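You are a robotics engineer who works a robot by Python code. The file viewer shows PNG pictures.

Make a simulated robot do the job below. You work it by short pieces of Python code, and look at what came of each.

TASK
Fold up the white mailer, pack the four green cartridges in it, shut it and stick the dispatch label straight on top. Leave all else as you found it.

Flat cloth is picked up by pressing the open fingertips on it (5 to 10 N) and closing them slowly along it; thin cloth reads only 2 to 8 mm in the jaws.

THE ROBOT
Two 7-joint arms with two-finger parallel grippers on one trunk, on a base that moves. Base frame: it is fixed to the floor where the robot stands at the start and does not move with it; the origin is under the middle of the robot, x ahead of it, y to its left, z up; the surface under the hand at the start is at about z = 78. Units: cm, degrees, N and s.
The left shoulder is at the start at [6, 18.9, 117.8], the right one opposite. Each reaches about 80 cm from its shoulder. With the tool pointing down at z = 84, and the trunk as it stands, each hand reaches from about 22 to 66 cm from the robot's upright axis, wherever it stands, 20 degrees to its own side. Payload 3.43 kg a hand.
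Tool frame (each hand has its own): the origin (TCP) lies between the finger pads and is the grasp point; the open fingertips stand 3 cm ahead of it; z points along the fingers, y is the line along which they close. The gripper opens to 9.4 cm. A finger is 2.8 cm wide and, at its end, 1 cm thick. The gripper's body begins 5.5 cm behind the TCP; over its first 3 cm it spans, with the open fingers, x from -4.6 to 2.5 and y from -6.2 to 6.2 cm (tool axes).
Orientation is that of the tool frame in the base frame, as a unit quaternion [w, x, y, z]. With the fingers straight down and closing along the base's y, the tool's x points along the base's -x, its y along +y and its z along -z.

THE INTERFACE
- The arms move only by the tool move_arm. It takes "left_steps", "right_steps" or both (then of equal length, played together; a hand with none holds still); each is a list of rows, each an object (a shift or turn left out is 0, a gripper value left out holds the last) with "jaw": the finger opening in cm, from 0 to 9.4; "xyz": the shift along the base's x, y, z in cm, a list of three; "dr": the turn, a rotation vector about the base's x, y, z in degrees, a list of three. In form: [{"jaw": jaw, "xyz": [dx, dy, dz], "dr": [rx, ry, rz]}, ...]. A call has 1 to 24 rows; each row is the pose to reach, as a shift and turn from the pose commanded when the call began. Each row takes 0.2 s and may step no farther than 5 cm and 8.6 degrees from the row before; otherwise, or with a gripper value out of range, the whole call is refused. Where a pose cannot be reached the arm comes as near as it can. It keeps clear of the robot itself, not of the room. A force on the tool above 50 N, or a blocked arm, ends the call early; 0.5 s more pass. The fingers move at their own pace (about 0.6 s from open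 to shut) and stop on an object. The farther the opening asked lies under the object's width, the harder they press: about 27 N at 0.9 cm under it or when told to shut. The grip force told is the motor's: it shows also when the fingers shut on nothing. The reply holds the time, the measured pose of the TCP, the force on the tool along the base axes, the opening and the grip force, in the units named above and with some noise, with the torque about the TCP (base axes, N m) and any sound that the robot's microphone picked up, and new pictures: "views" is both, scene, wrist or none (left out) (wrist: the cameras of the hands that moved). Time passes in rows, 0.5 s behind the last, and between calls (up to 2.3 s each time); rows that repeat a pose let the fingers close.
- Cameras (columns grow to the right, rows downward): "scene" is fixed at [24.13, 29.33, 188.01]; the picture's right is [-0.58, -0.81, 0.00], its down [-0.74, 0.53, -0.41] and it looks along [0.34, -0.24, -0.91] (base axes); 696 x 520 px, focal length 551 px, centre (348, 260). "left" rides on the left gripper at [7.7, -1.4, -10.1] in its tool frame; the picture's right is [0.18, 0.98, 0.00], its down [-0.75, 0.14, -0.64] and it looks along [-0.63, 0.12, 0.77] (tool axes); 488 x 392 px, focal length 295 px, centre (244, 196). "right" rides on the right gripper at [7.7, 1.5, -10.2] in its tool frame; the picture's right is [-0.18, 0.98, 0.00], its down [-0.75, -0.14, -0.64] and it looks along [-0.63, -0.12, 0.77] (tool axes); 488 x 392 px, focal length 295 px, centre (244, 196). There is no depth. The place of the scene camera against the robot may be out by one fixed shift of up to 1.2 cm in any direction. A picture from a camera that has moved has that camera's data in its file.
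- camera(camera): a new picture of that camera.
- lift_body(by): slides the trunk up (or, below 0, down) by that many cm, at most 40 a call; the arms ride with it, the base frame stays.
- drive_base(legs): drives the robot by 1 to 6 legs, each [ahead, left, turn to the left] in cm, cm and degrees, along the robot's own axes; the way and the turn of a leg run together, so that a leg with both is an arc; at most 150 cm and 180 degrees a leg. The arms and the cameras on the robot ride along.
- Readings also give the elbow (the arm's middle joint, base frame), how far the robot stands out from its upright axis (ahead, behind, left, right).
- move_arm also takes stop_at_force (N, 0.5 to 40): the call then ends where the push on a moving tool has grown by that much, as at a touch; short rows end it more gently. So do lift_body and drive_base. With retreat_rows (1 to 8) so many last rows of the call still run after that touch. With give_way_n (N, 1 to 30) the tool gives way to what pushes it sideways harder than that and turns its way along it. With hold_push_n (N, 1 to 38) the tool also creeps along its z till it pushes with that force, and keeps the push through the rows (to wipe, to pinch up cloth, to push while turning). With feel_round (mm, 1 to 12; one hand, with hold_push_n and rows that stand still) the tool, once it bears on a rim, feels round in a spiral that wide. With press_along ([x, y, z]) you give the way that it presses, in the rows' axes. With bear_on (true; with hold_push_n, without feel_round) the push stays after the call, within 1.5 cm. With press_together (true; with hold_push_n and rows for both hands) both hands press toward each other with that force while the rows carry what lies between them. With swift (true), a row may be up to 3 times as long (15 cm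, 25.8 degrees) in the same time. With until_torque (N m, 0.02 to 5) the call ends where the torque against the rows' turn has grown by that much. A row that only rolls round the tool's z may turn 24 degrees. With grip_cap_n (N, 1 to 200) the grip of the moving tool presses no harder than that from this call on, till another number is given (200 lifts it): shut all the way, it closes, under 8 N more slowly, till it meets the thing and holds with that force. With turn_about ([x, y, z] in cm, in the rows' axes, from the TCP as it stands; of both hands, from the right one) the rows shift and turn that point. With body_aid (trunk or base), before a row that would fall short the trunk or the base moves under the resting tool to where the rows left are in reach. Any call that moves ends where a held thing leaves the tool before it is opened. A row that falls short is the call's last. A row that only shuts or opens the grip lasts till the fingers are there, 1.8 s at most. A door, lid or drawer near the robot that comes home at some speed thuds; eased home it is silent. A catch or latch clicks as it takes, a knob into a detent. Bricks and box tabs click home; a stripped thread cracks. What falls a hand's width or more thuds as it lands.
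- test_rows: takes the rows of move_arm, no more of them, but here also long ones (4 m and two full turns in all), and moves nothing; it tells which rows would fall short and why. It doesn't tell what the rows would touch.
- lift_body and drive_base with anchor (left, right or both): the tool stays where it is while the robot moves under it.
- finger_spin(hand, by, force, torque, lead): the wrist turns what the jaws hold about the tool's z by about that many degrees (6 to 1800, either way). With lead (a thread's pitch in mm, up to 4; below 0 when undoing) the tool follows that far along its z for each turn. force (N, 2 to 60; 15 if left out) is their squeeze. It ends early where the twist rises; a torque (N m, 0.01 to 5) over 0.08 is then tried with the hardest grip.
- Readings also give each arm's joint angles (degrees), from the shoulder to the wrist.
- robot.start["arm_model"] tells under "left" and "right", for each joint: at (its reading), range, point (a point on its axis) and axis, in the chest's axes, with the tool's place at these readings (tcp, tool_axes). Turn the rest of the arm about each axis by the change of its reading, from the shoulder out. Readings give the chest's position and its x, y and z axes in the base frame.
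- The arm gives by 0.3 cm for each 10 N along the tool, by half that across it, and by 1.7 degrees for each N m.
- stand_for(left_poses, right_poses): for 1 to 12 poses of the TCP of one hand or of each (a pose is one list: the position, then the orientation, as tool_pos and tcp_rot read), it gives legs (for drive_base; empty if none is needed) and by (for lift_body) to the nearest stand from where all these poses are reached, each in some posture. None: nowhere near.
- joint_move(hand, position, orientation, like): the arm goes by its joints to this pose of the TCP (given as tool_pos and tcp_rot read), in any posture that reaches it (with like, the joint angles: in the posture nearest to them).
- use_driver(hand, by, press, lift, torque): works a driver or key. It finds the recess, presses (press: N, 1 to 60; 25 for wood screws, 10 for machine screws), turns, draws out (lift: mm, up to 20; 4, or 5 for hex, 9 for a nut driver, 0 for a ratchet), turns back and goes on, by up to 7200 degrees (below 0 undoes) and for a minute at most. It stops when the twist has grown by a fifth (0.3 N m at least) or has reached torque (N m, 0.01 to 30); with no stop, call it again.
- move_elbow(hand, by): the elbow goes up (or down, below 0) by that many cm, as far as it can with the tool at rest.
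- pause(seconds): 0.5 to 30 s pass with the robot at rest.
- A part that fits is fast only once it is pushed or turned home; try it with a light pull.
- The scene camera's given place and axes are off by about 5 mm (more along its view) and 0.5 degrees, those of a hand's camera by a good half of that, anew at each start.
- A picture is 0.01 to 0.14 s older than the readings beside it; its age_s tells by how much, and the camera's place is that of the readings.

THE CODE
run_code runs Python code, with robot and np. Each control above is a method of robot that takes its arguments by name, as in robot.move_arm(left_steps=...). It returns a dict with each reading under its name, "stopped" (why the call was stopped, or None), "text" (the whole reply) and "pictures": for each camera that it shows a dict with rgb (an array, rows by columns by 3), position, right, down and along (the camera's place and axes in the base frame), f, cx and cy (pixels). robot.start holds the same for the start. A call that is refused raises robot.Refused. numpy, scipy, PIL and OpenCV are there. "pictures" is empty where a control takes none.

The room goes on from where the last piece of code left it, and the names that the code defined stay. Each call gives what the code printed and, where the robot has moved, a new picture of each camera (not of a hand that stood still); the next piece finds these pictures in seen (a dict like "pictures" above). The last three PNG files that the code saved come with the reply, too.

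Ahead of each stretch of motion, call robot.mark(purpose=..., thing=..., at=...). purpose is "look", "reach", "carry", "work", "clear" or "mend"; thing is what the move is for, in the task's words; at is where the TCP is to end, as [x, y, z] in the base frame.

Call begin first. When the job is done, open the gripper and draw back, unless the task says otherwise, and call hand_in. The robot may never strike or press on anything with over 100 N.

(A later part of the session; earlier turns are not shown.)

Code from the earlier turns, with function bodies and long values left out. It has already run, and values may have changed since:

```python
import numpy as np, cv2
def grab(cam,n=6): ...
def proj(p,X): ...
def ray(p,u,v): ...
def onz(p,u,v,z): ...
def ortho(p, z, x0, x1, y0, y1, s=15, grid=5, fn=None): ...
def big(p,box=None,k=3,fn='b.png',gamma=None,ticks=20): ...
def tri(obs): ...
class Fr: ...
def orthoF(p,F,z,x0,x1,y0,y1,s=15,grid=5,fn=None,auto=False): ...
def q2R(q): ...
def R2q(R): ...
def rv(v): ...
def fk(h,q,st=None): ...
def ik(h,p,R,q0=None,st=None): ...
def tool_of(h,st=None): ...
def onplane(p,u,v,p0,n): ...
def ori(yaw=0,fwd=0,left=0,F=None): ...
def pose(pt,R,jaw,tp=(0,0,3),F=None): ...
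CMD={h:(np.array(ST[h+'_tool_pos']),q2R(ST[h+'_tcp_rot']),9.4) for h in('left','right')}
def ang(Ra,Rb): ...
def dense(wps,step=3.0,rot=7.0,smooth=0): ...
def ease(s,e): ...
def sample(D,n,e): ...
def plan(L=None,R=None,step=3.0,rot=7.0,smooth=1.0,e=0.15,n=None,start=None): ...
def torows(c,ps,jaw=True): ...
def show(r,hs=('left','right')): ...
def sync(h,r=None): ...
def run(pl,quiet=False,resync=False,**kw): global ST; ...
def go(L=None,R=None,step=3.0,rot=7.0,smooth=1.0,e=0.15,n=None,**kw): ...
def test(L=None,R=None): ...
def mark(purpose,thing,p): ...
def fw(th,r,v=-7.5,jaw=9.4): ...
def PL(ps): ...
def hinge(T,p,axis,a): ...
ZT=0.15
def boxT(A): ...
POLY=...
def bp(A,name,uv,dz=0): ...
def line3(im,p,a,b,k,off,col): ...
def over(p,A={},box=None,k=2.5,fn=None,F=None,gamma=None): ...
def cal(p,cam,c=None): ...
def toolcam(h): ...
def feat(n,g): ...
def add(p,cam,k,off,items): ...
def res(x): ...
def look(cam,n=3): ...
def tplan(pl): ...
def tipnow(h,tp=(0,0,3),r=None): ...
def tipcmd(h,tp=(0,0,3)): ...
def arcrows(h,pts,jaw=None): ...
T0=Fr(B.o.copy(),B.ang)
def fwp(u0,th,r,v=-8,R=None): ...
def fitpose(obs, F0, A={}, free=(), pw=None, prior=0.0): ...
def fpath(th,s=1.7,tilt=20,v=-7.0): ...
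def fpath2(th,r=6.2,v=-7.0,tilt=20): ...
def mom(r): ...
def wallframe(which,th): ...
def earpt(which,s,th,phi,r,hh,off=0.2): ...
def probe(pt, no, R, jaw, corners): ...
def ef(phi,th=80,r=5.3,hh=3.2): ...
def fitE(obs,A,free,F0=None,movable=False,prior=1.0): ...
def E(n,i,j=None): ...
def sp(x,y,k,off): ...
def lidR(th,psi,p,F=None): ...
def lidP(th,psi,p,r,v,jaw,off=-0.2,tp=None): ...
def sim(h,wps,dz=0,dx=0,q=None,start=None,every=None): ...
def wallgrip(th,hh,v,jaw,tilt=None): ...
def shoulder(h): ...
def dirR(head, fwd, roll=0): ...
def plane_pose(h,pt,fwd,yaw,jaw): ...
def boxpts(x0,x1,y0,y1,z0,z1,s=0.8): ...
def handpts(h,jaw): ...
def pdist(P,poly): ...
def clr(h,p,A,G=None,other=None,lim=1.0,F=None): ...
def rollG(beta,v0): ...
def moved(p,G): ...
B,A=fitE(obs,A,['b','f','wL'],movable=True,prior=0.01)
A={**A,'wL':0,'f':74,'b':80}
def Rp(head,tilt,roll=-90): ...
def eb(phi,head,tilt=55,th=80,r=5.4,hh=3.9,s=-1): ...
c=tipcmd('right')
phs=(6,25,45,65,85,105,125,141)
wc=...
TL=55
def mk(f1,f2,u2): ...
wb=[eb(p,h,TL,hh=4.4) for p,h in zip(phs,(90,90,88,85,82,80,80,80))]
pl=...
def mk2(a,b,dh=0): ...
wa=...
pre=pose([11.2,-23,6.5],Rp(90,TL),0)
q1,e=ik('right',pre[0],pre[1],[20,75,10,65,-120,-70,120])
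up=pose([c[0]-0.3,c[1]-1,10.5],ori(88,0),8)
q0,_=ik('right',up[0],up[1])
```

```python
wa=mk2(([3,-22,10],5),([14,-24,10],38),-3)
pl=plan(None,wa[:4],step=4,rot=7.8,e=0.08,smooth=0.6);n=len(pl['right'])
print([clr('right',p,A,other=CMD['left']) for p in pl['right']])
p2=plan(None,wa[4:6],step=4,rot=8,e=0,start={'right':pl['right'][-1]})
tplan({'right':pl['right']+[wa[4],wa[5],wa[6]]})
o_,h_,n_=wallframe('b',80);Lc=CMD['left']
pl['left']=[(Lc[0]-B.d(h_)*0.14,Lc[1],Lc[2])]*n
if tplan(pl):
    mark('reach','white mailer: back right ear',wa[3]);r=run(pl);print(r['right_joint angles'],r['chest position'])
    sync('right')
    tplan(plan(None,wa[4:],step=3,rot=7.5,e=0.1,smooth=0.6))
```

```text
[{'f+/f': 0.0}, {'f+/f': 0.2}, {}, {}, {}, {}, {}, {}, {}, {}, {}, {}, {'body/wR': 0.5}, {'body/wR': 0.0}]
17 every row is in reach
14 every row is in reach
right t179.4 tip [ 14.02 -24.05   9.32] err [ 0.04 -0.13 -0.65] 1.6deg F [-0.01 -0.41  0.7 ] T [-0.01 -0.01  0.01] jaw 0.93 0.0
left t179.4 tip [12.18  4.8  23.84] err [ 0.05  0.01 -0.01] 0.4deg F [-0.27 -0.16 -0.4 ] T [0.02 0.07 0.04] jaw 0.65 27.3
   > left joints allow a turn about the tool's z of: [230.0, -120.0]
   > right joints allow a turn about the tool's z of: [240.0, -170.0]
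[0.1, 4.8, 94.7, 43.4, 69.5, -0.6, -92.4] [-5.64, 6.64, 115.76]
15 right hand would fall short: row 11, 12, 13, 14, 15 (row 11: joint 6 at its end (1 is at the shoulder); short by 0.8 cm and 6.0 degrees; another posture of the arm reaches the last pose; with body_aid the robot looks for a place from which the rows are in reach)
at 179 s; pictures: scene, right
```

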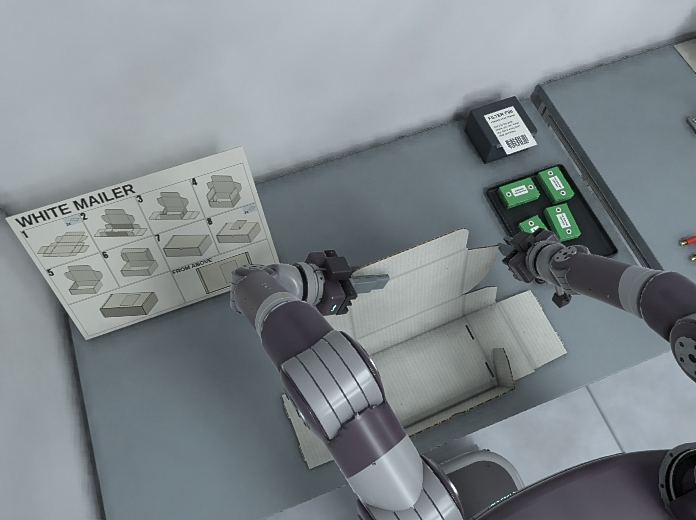

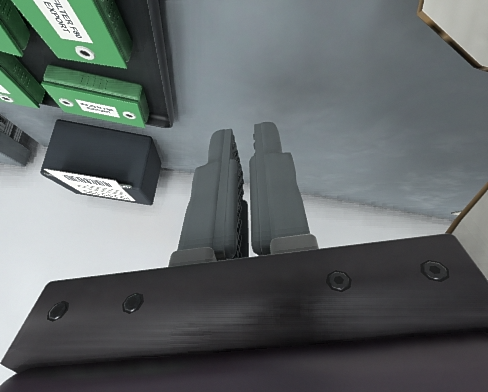

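```python
r=robot.pause(seconds=1);ST=r;show(r);print(B.dl(r['left_mean force']),B.dl(r['right_mean force']))
Si=look('scene');Ri=look('right');Li=look('left')
over(Si,A,(270,200,600,500),4,'s.png');over(Ri,A,None,2,'r.png');over(Li,A,None,2,'l.png')
print(clr('right',CMD['right'],A,lim=2))
```

```text
left t180.4 tip [12.18  4.8  23.84] err [ 0.05  0.01 -0.01] 0.4deg F [ 1.    0.12 -0.1 ] T [0.02 0.08 0.03] jaw 0.65 26.8
right t180.4 tip [ 14.01 -24.05   9.31] err [-0.01 -0.   -0.01] 0.0deg F [ 0.9  0.1 -0.5] T [-0.01 -0.01  0.01] jaw 0.93 0.0
[ 0.35 -0.08 -0.2 ] [-0.23  0.02  0.  ]
{'body/wR': 0.1}
at 180 s; pictures: scene, s.png, r.png, l.png
```

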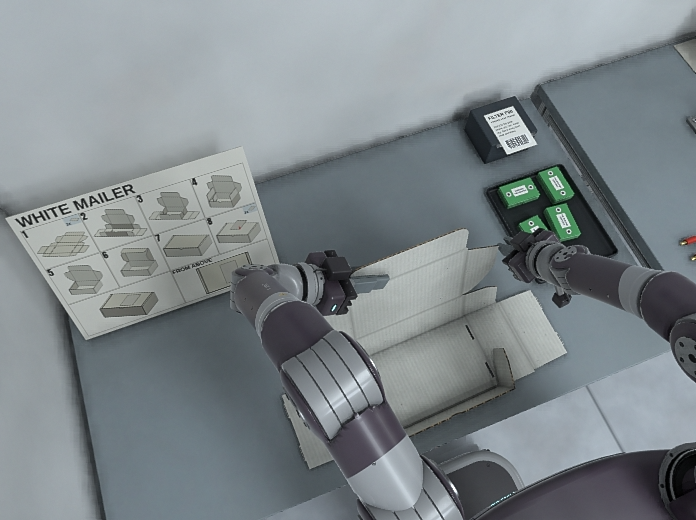

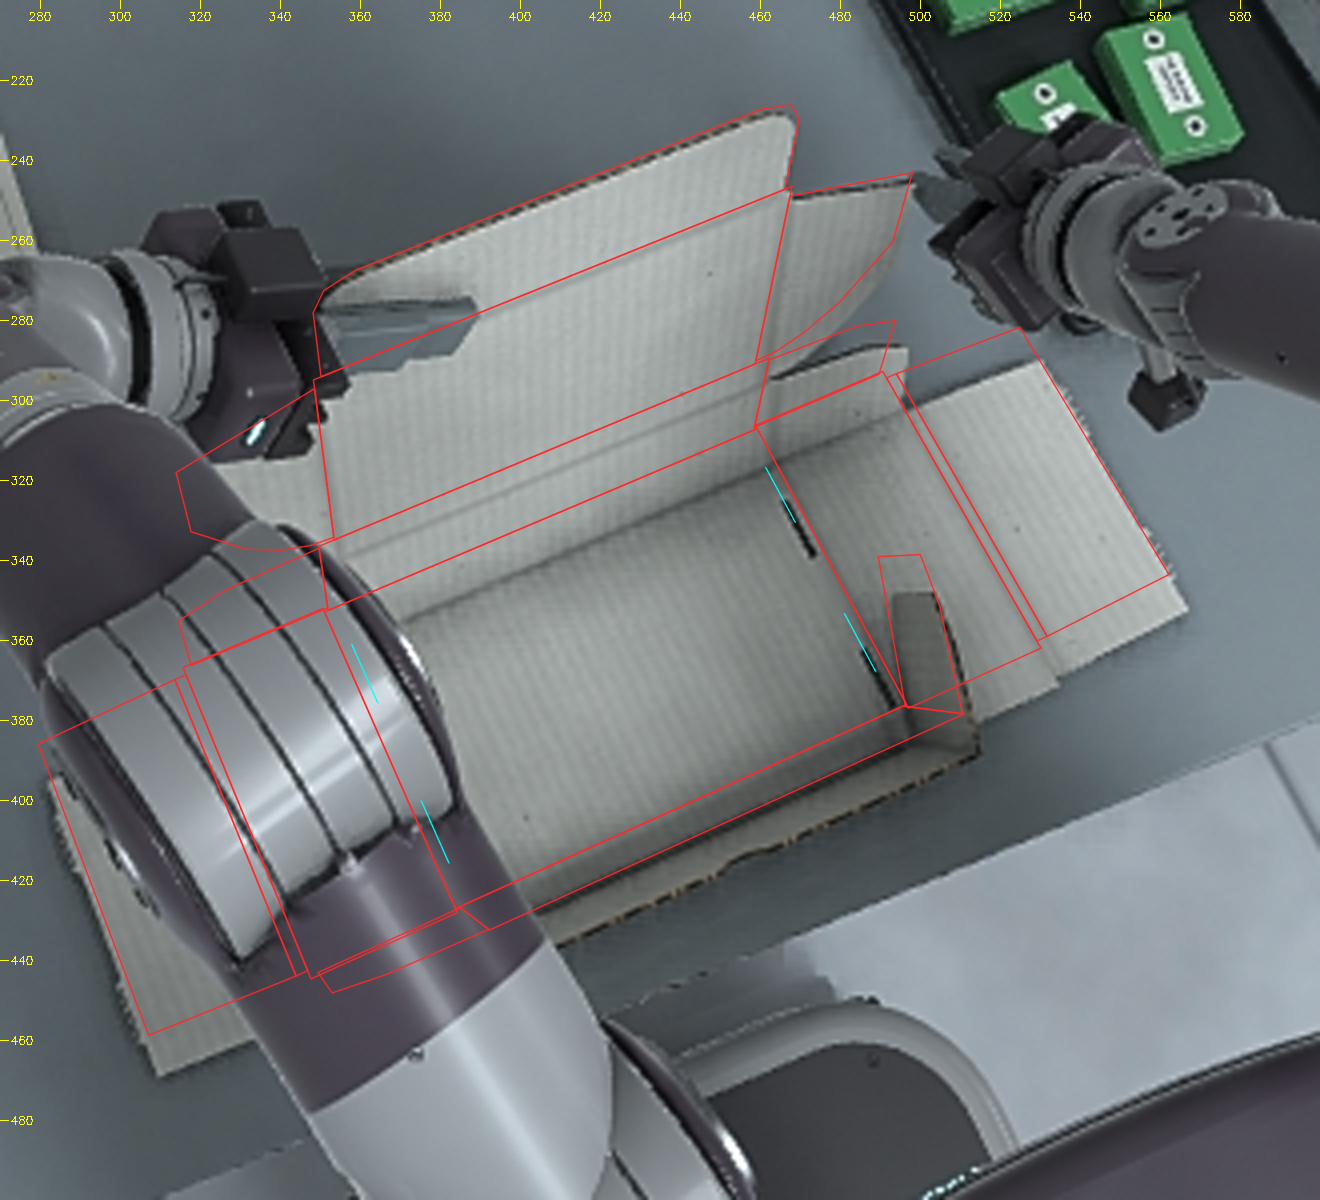

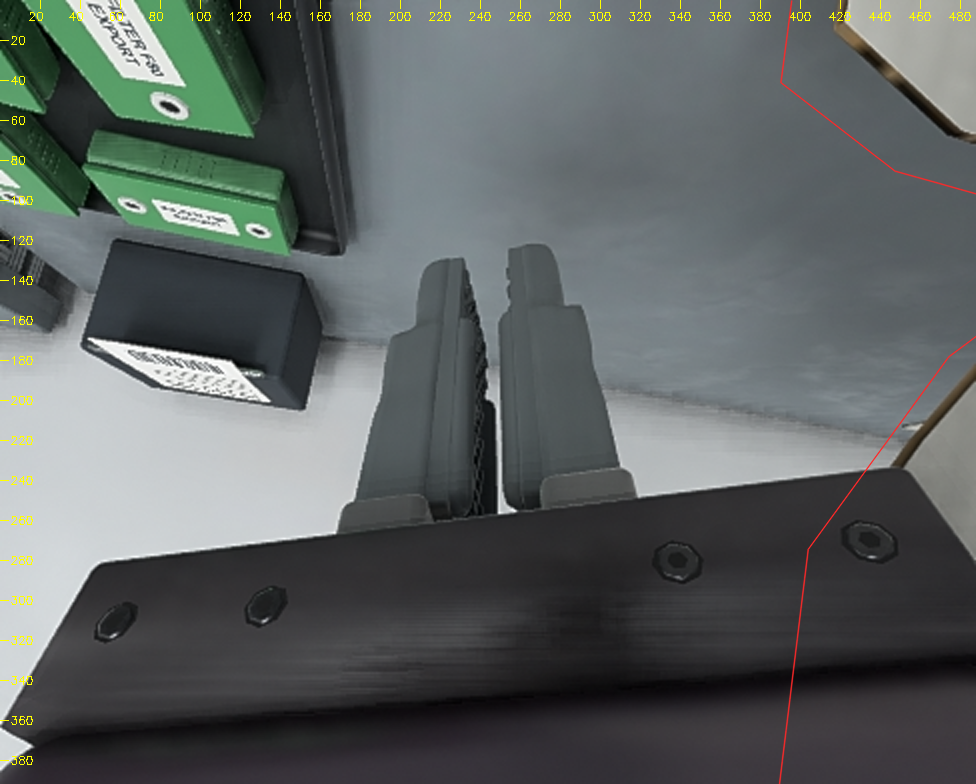

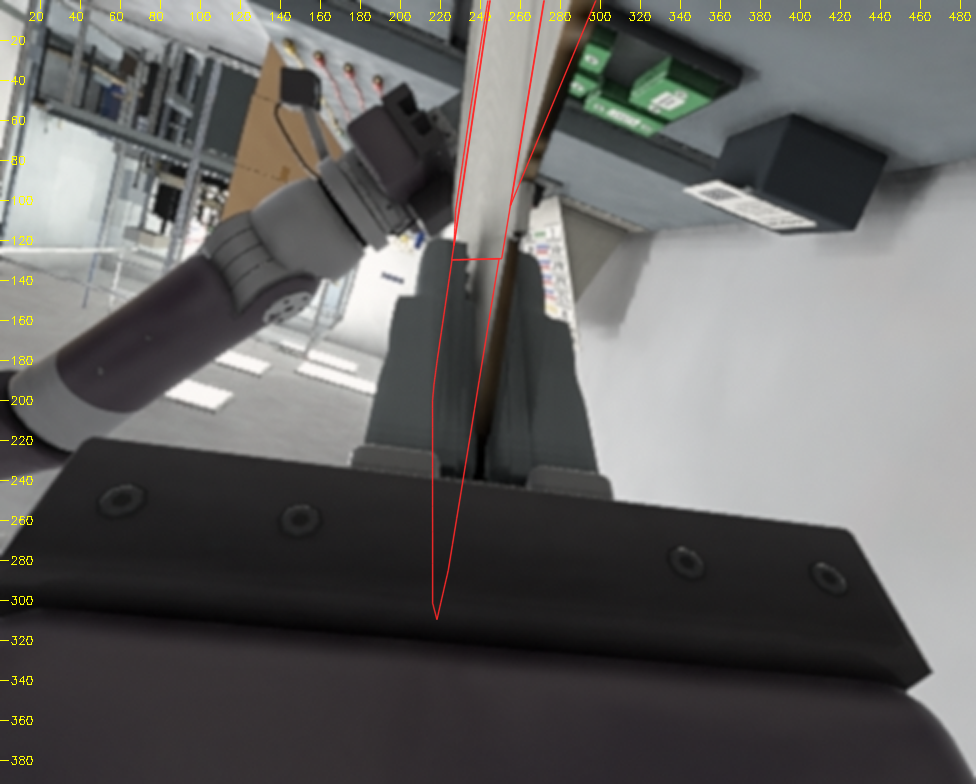

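```python
o=(270,200);k=4
S=lambda x,y: sp(x,y,k,o)
obs=[(Si,'base',(5.78,-11.9),S(786,500)),(Si,'base',(2.56,-11.9),S(815,556)),(Si,'base',(-2.56,-11.9),S(863,652)),(Si,'t2R',POLY['t2R'][1],S(1187,608)),(Si,'t2R',POLY['t2R'][2],S(1038,360)),(Si,'t2L',POLY['t2L'][1],S(160,1077)),
(Si,'b',E('b',1),S(560,472)),(Si,'lid',E('lid',1),S(600,276)),(Si,'flap',E('flap',3),S(560,193)),(Si,'wR',POLY['wR'][5],S(911,180)),(Si,'ebR',POLY['ebR'][2],S(908,347)),
(Si,'f',E('f',1),S(640,906)),(Si,'f',POLY['f'][1],S(977,753)),(Si,'efR',POLY['efR'][2],S(937,594)),(Si,'efR',POLY['efR'][1],S(893,594)),
(Ri,'ebR',POLY['ebR'][2],(841/2,25/2)),(Ri,'ebR',POLY['ebR'][3],(955/2,128/2)),(Ri,'wR',E('wR',3),(905/2,455/2))]
B1,A=fitE(obs,A,['b','lid','flap','wR','f','efR','ebR'],movable=True,prior=0.01)
B=B1;print(T0.l(B.o),B.ang-T0.ang,tipnow('left'),tipnow('right'))
over(Si,A,(270,200,600,500),4,'s.png');over(Ri,A,None,2,'r.png');print(clr('right',CMD['right'],A,lim=2))
```

```text
shift [-1.96  0.23  0.09] {'b': 72.2, 'lid': 5.6, 'flap': -0.7, 'wR': -0.8, 'f': 74.7, 'efR': 75.5, 'ebR': 0.5} res [-1.2  0.5 -1.   0.3 -0.8 -1.  -0.5  0.4 -1.  -0.2 -0.1  0.4 -1.1 -0.2
  0.  -0.5  1.1 -1.6 -0.8  0.6  0.8 -0.2 -0.3 -0.8  0.1 -0.4 -0.8 -0.9
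  0.4 -0.5 -0.2]
[-3.53 -0.08  0.  ] 2.376887596526899 [14.15  4.55 23.84] [ 15.93 -24.31   9.31]
{'body/wR': 0.1}
at 180 s; pictures: s.png, r.png
```

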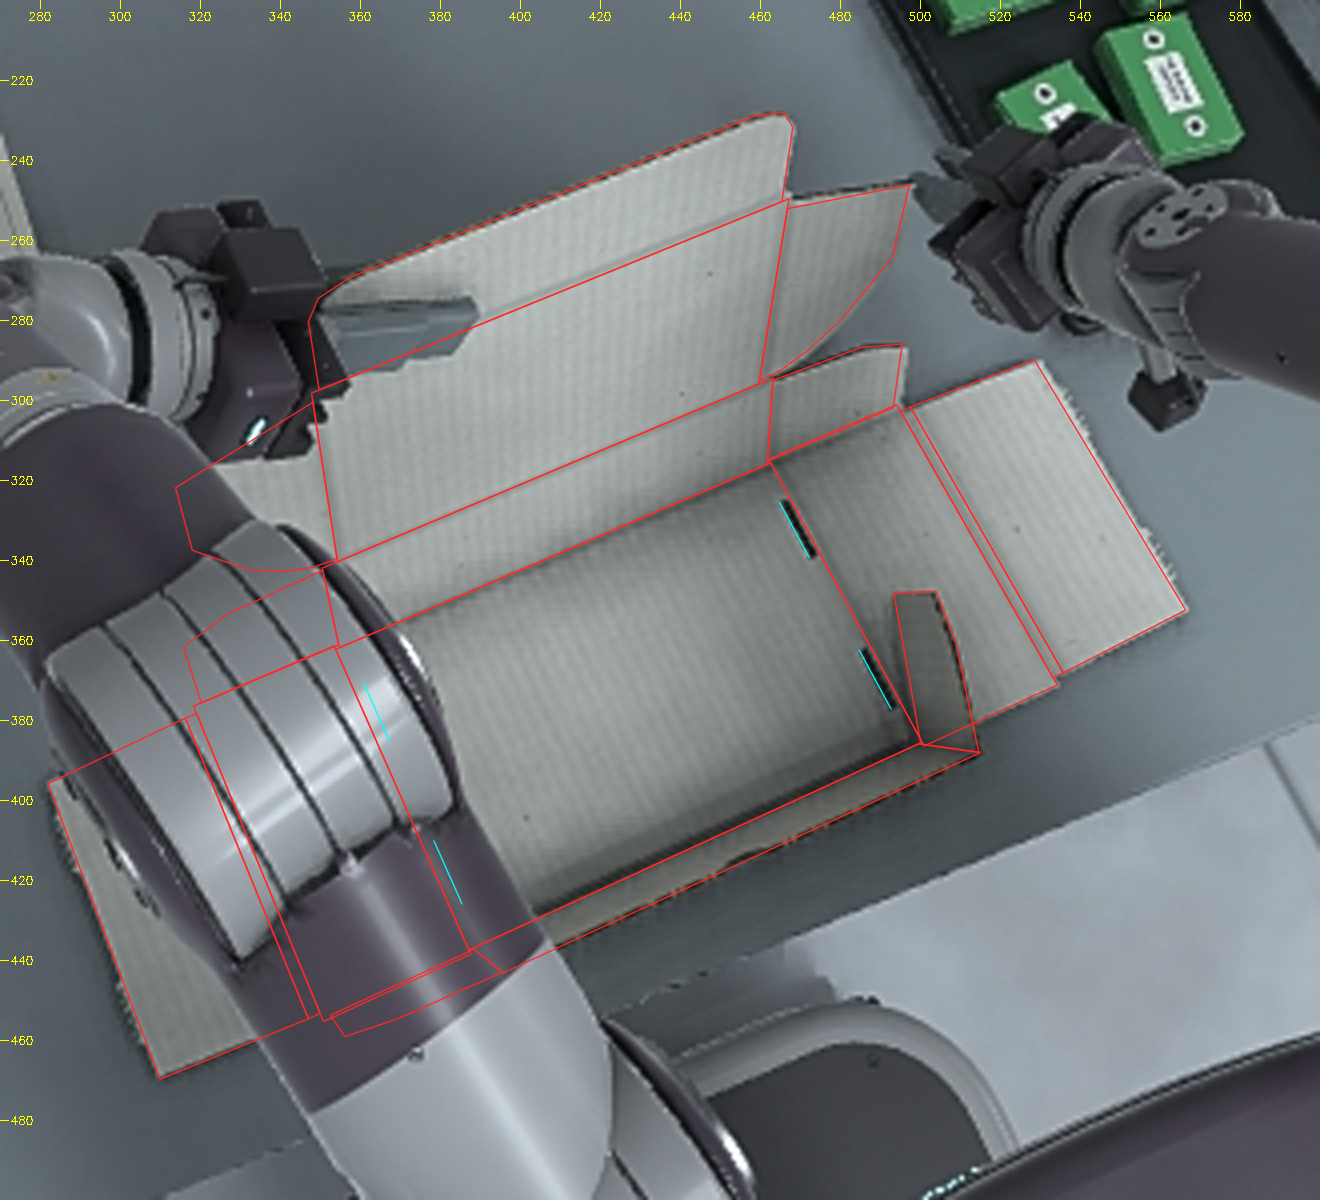

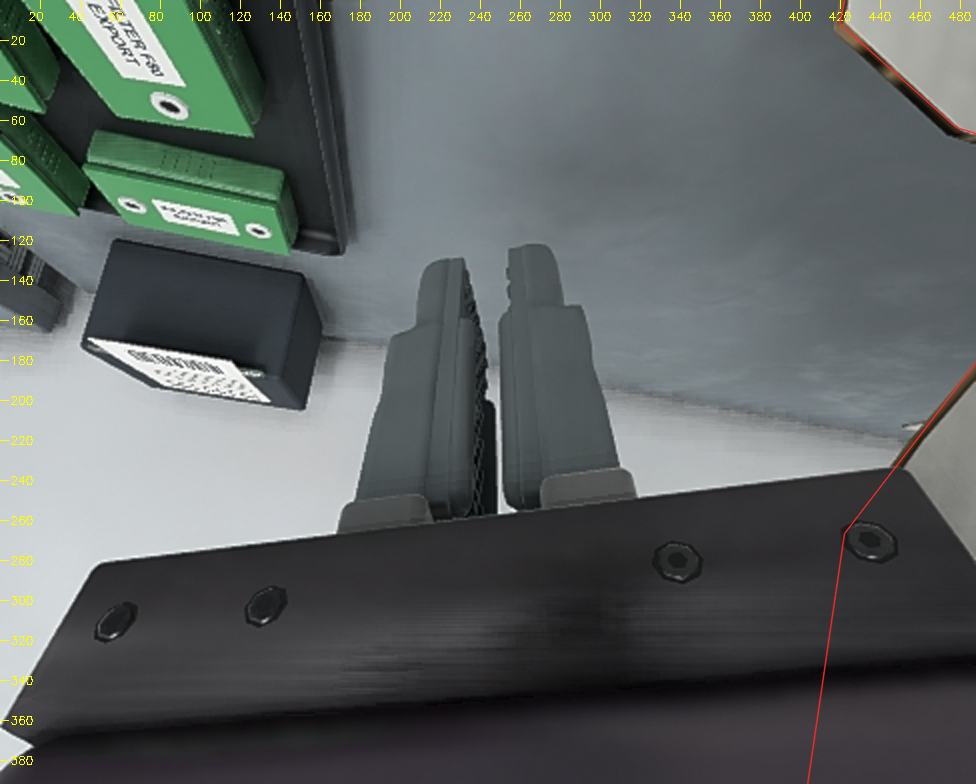

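```python
print(ST['right_joint angles'],tipnow('right'))
TRAY=dict(u=(5.3,31),v=(-50.5,-29.2))
def trayclr(h,p):
    P=T0.l(np.vstack([v@p[1].T+p[0] for v in handpts(h,p[2]).values()]))
    m=(P[:,0]>4.5)&(P[:,0]<32)&(P[:,1]<-28.5)&(P[:,1]>-51)
    return round(P[m,2].min(),1) if m.any() else None
q0=np.array(ST['right_joint angles'])
for pre,like in ((pose([11.5,-24,7],Rp(90,55),0),[21,20,80,30,-125,-70,125]),(pose([12,-26,8],Rp(75,55),0),[21,10,90,35,-110,-60,105])):
    q1,e=ik('right',pre[0],pre[1],like);print(q1,e)
    for s in np.linspace(0,1,9):
        t,Rt,_=fk('right',q0+(q1-q0)*s);print(B.l(t+3*Rt[:,2]),clr('right',(t,Rt,1),A,lim=2),trayclr('right',(t,Rt,1)))
for w in ([pose([15,-26,10],dirR(-15,50,20),0),pose([15,-26,10],dirR(20,58,-25),0),pose([12.5,-24,7.5],Rp(65,55,-75),0),pose([11,-22,5.8],Rp(90,55),0)],
          [pose([15,-26,10],dirR(-10,46,15),0),pose([14.5,-25.5,9],dirR(25,56,-30),0),pose([11,-22,5.8],Rp(90,55),0)]):
    pl=plan(None,w,step=4,rot=7.8,e=0.08);tplan(pl);print([clr('right',p,A) for p in pl['right']],[trayclr('right',p) for p in pl['right']])
```

```text
[0.0, 4.8, 94.7, 43.4, 69.5, -0.6, -92.4] [ 15.93 -24.31   9.31]
[  22.83   62.82   50.04   18.36 -131.41  -83.15  133.41] 0.0038114856591439147
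[ 15.75 -24.19   9.39] {'body/wR': 0.1} 15.9
[ 20.26 -29.95  11.78] {} 10.5
[ 25.39 -33.08  15.77] {} 12.1
[ 29.74 -32.81  19.78] {} 12.8
[ 31.99 -29.63  22.13] {} 13.7
[ 31.2  -25.18  21.63] {} 12.9
[ 27.13 -21.6   18.15] {} 12.0
[ 20.21 -20.86  12.66] {} 10.1
[ 11.5 -24.    7. ] {} 6.8
[  26.63   50.13   61.46   25.48 -123.65  -73.24  133.7 ] 0.003374274370801749
[ 15.75 -24.19   9.39] {'body/wR': 0.1} 15.9
[ 19.1  -29.99  11.13] {} 9.9
[ 23.1  -33.67  14.21] {} 11.7
[ 26.74 -34.52  17.43] {} 12.1
[ 28.95 -32.78  19.48] {} 12.6
[ 28.82 -29.49  19.41] {} 12.3
[ 25.86 -26.26  16.98] {} 12.0
[ 20.06 -24.7   12.76] {} 10.4
[ 12. -26.   8.] {} 7.8
17 every row is in reach
[{'body/wR': 0.1}, {'body/wR': 0.1}, {'body/wR': 0.3}, {'body/wR': 1.0}, {}, {}, {}, {}, {}, {}, {}, {}, {}, {}, {}, {}, {}] [np.float64(15.7), np.float64(15.4), np.float64(14.9), np.float64(14.2), np.float64(13.5), np.float64(12.5), np.float64(11.5), np.float64(10.3), np.float64(9.8), np.float64(9.3), np.float64(8.7), np.float64(8.0), np.float64(7.4), np.float64(6.8), np.float64(6.3), np.float64(5.8), np.float64(5.6)]
16 every row is in reach
[{'body/wR': 0.1}, {'body/wR': 0.2}, {'body/wR': 0.4}, {}, {}, {}, {}, {}, {}, {}, {}, {}, {}, {}, {}, {}] [np.float64(15.7), np.float64(15.2), np.float64(14.7), np.float64(13.9), np.float64(12.9), np.float64(11.7), np.float64(10.4), np.float64(9.3), np.float64(9.0), np.float64(8.5), np.float64(8.1), np.float64(7.6), np.float64(7.0), np.float64(6.5), np.float64(5.8), np.float64(5.6)]
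at 180 s; pictures: scene
```

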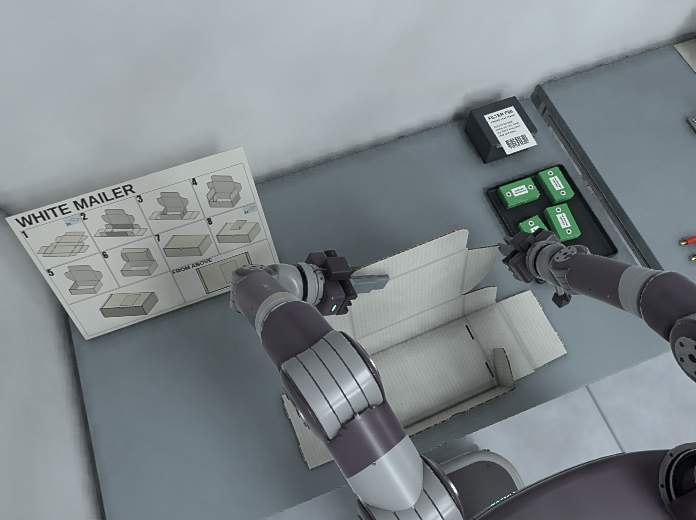

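```python
w=[pose([15,-26,10],dirR(-10,46,15),0),pose([14.5,-25.5,9],dirR(25,56,-30),0),pose([11,-22.5,6.0],Rp(90,55),0)]
pl=plan(None,w,step=4,rot=7.8,e=0.08)
mark('reach','white mailer: back right ear',w[-1]);r=run(pl);print(r['right_joint angles'])
sync('left');Lg=CMD['left']
def lidrot(p,d): return moved(p,hinge(np.eye(4),[7.9,0,ZT],[0,-1,0],d))
ps=[Lg]*2+[lidrot(Lg,d) for d in(0.7,2,4,6,8,10,11.8,12.8,13,13)]
print(B.l(ps[-1][0]+3*ps[-1][1][:,2]))
if tplan({'left':ps}):
    mark('work','white mailer: hold the back wall upright',ps[-1])
    r=run({'left':ps},hold_push_n=6,press_along=[0,0,-1.0],bear_on=True,resync=True)
    Si=look('scene');Ri=look('right');A1={**A,'b':85}
    over(Si,A1,(270,200,600,500),4,'s.png');over(Ri,A1,None,2,'r.png');
```

```text
right t185.4 tip [ 10.77 -22.63   5.85] err [-0.22 -0.14 -0.16] 0.5deg F [ 0.27 -0.76 -0.6 ] T [ 0.01 -0.02  0.  ] jaw 0.0 21.2
   > right joints allow a turn about the tool's z of: [50.0, -310.0]
[21.6, 68.0, 24.0, 53.4, -128.3, -73.7, 123.0]
[ 8.67  4.52 24.66]
12 every row is in reach
left t187.9 tip [ 8.74  4.47 24.22] err [ 0.05 -0.05 -0.43] 0.5deg F [-0.12  0.08  5.6 ] T [ 0.06  0.04 -0.03] jaw 0.65 27.4
   > left joints allow a turn about the tool's z of: [200.0, -140.0]
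at 188 s; pictures: scene, right, left, s.png, r.png
```

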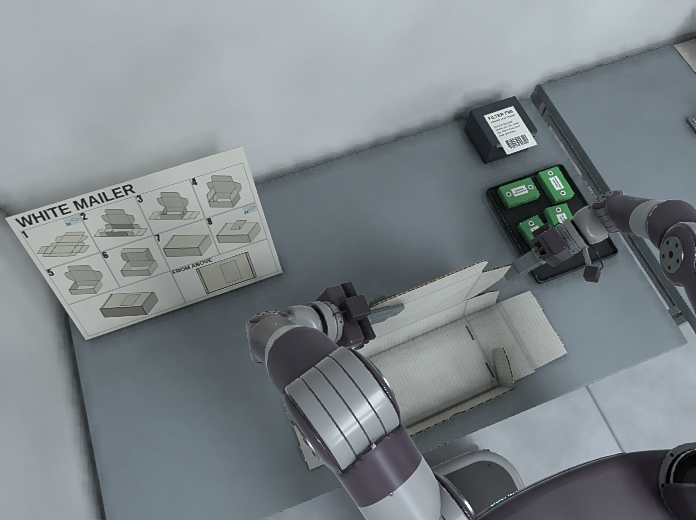

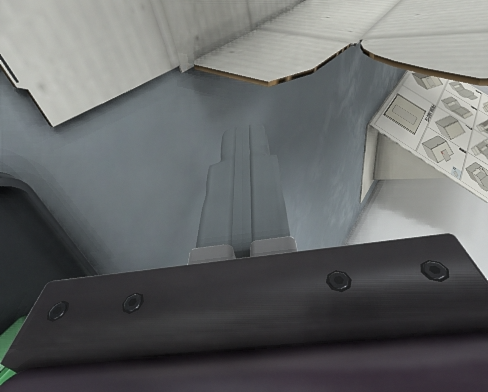

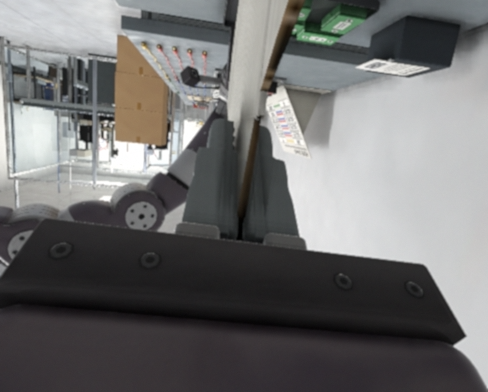

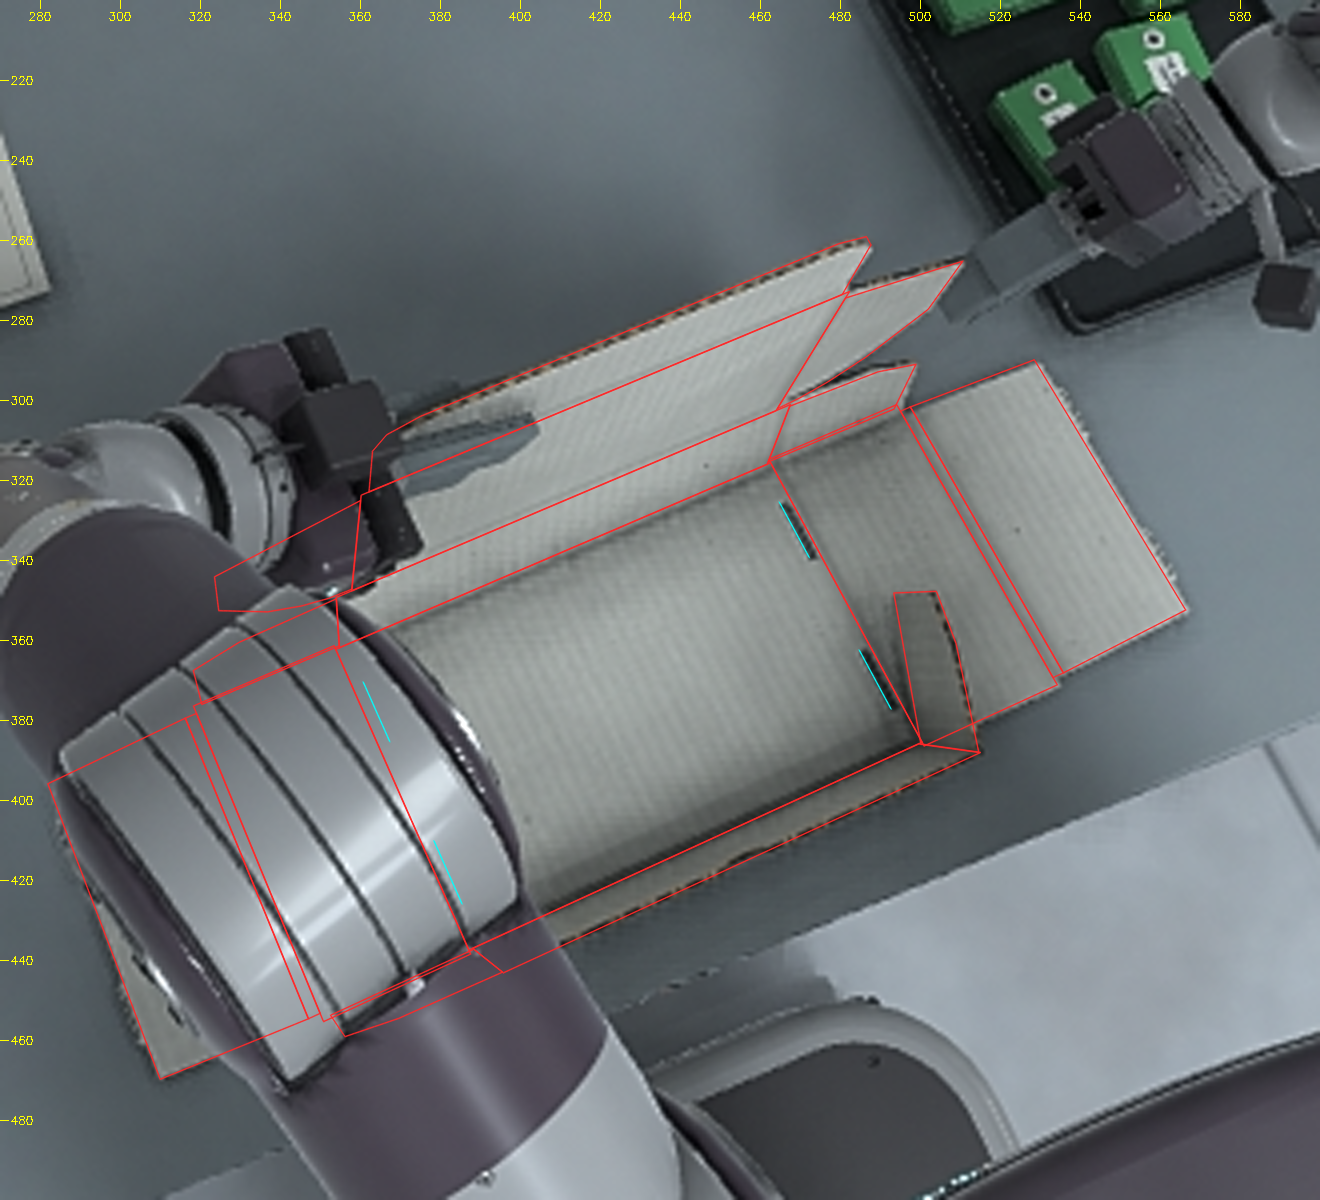

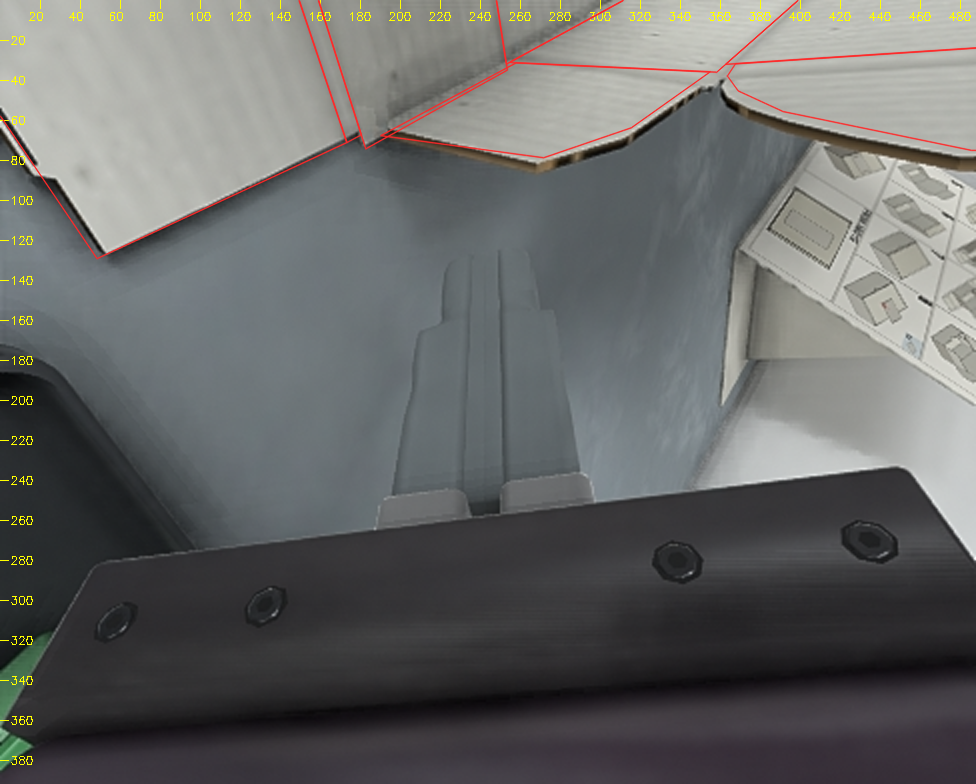

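```python
sync('right')
A={**A,'b':83.5,'lid':6.5,'flap':1,'wR':0,'ebR':0}
CC=[(a,b,3) for a in(-1.4,1.4) for b in(-0.9,0.9)]
w0=[pose([10.6,-20.5,5.0],Rp(90,55),0),pose([10.4,-18.3,3.8],Rp(90,55),0)]
phs=(6,25,45,65,85,105,125,141)
wb=[eb(p,h,55,th=84,r=5.5,hh=4.4) for p,h in zip(phs,(90,90,88,85,82,80,80,80))]
print(clr('right',w0[1],A))
for p,phi in zip(wb,phs): print(phi,B.l(p[0]+3*p[1][:,2]),clr('right',p,{**A,'ebR':phi},other=CMD['left'],lim=1.0),trayclr('right',p))
pl=plan(None,w0+wb,step=1.5,smooth=0.3,e=0.1)
if tplan(pl):
    mark('work','white mailer: fold in the back right ear',wb[-1]);r=run(pl);show(r,['left'])
    Si=look('scene');Ri=look('right');A1={**A,'ebR':140}
    over(Si,A1,(380,220,600,440),5,'s.png');over(Ri,A1,None,2,'r.png');
```

```text
{'f+/ebR': 0.4, 'f-/ebR': 0.6}
6 [  9.39 -18.21   3.83] {'f+/ebR': 0.1, 'f-/ebR': 0.3} 4.1
25 [  7.63 -17.79   4.01] {'f+/ebR': 0.1, 'f-/ebR': 0.5} 4.2
45 [  6.01 -16.8    4.18] {'f+/ebR': 0.0, 'f-/ebR': 0.7} 5.3
65 [  4.84 -15.34   4.3 ] {'f+/ebR': 0.0, 'f-/ebR': 0.8} 6.8
85 [  4.24 -13.58   4.36] {'f+/ebR': 0.0, 'f-/ebR': 0.8, 'body/wR': 0.4} 8.2
105 [  1.56 -11.23   4.35] {'f+/ebR': 0.0, 'f-/ebR': 0.8} None
125 [ 2.3  -9.47  4.27] {'f+/ebR': 0.1, 'f-/ebR': 0.8} None
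141 [ 3.29 -8.32  4.17] {'f+/ebR': 0.1, 'f-/ebR': 0.6} None
16 every row is in reach
right t191.4 tip [ 3.32 -8.33  4.33] err [ 0.03 -0.    0.18] 0.5deg F [ 0.22 -0.98 -0.5 ] T [-0.02 -0.02 -0.01] jaw 0.0 21.1
   > right joints allow a turn about the tool's z of: [80.0, -290.0]
left t191.4 tip [ 8.71  4.49 24.26] err [-0.03  0.02  0.03] 0.3deg F [0.88 0.2  6.6 ] T [ 0.21  0.04 -0.11] jaw 0.65 27.0
   > right joints allow a turn about the tool's z of: [80.0, -290.0]
at 191 s; pictures: scene, right, s.png, r.png
```

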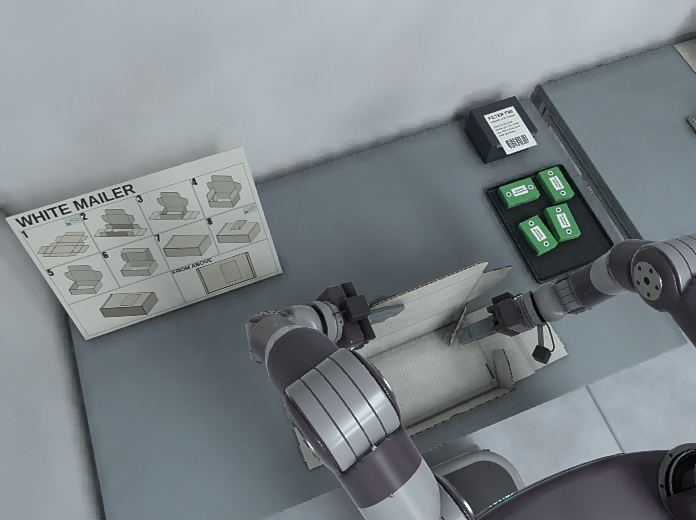

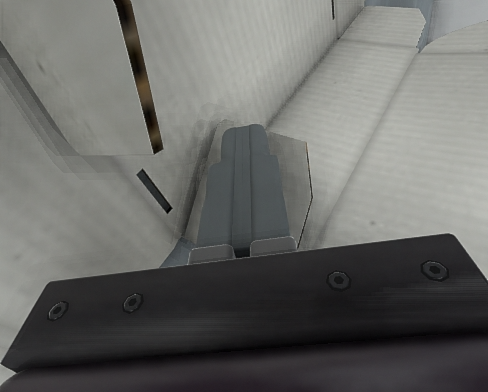

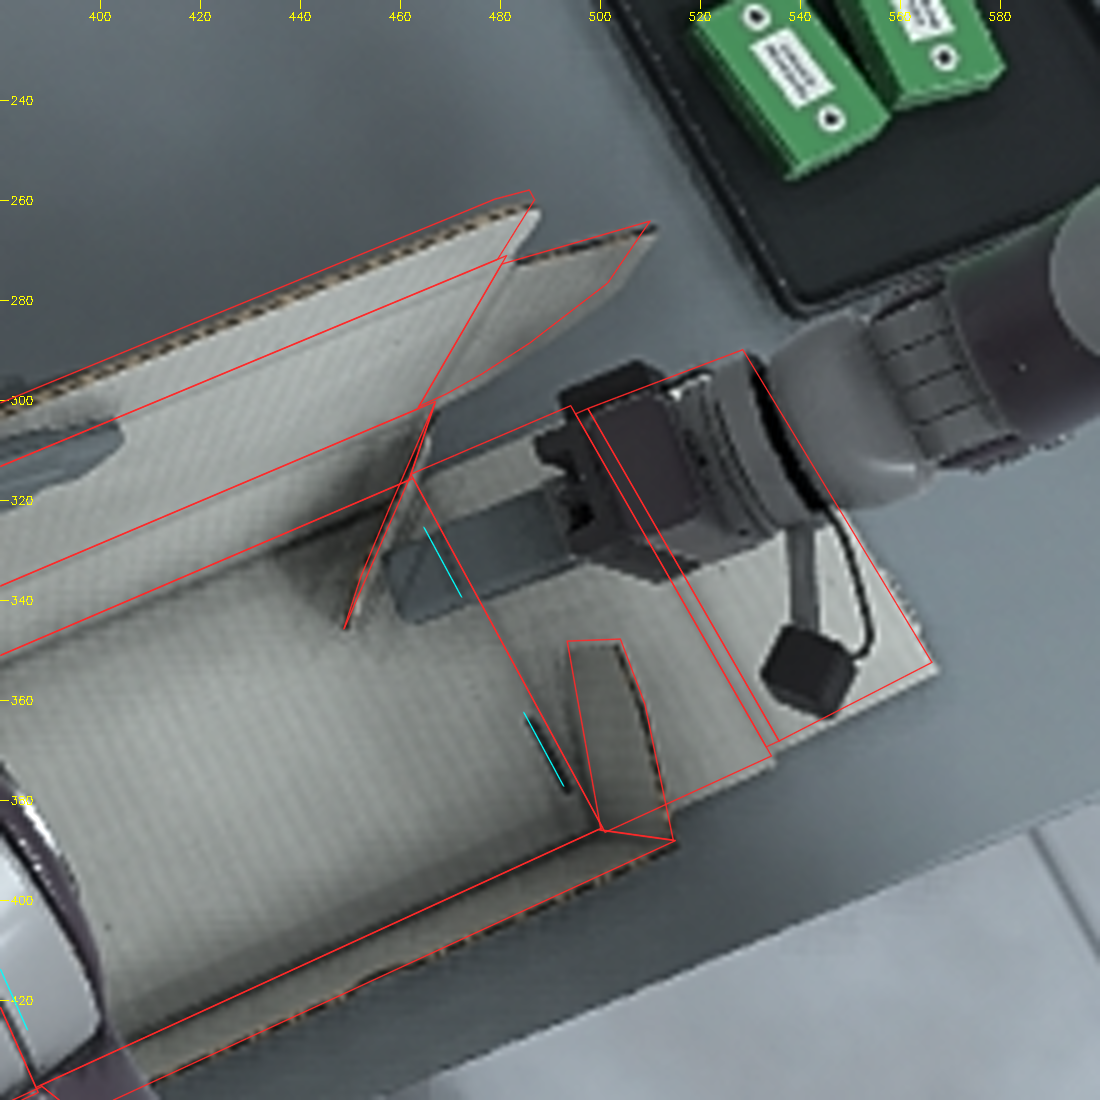

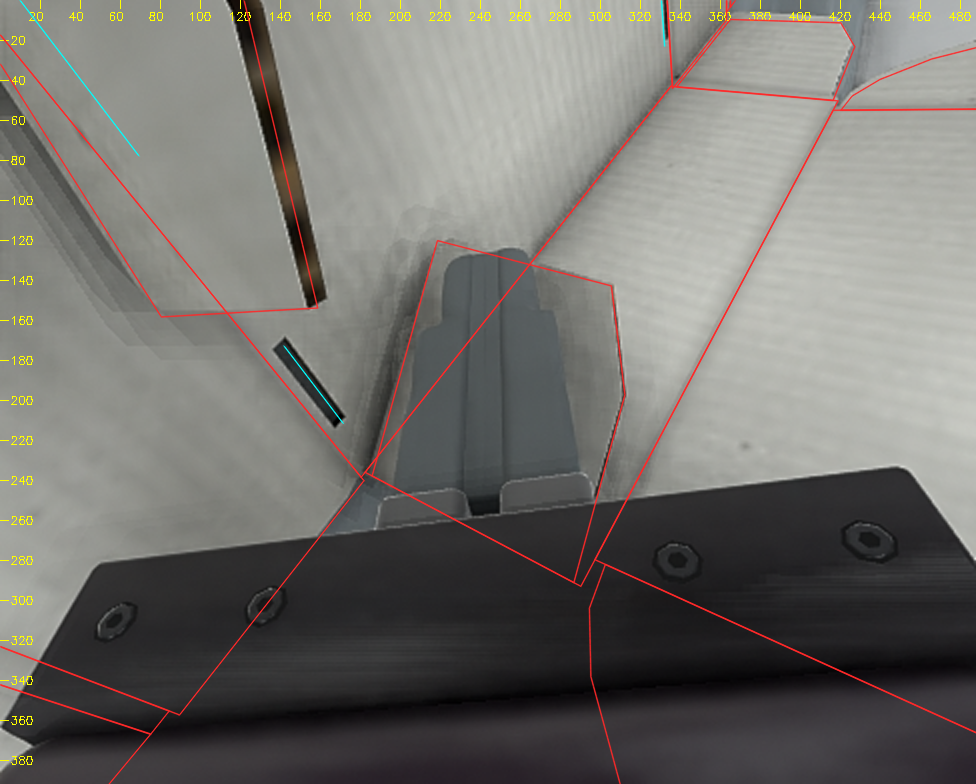

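```python
A={**A,'ebR':76}
w=[eb(120,80,55,th=84,r=5.5,hh=4.4),pose([3.3,-13.2,4.6],Rp(80,55),0),pose([3.0,-18,5.8],Rp(83,55),0),pose([1.5,-26,6.3],Rp(86,55),0),pose([0.8,-30.2,4.6],Rp(88,55),0),pose([0.8,-30.0,1.6],Rp(88,55),0)]
pl=plan(None,w,step=2.4,smooth=0.5,e=0.12);n=len(pl['right'])
Lg=CMD['left'];bs=np.clip((np.arange(1,n+1)-(n-6))/6,0,1);bs=(1-np.cos(bs*np.pi))/2
def Lroll(s): 
    p=moved(Lg,rollG(-6*s,12.4));return (p[0]+[0,0,0.1*min(1,3*s)],p[1],p[2])
pl['left']=[Lroll(s) for s in bs]
cs=[clr('right',pl['right'][i],{**A,'ebR':140 if i<4 else 76},rollG(-6*bs[i],12.4)) for i in range(n)];print(cs,[trayclr('right',p) for p in pl['right']])
if tplan(pl) and min([9]+[v for c in cs[6:] for v in c.values()])>0.3:
    mark('reach','white mailer: under the right side wall (the left hand tips the blank)',w[-1]);r=run(pl)
    Si=look('scene');Ri=look('right')
    big(Si,(380,220,620,440),5,'s.png');big(Ri,None,2,'r.png');
```

```text
[{'f+/ebR': 0.7}, {}, {}, {}, {}, {}, {}, {}, {}, {}, {}, {}, {'f-/table': 0.6}] [None, None, None, None, None, None, None, None, None, None, None, None, None]
13 every row is in reach
right t195.0 tip [  0.9  -29.88   1.77] err [0.1  0.12 0.18] 0.1deg F [-0.11 -0.43  0.2 ] T [-0.03  0.01  0.  ] jaw 0.0 20.5
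left t195.0 tip [ 8.71  6.99 25.26] err [-0.04 -0.08  0.3 ] 1.3deg F [ 0.61 -4.58 13.4 ] T [0.61 0.01 0.  ] jaw 0.65 27.1
   > left joints allow a turn about the tool's z of: [200.0, -140.0]
   > right joints allow a turn about the tool's z of: [60.0, -290.0]
at 195 s; pictures: scene, right, left, s.png, r.png
```

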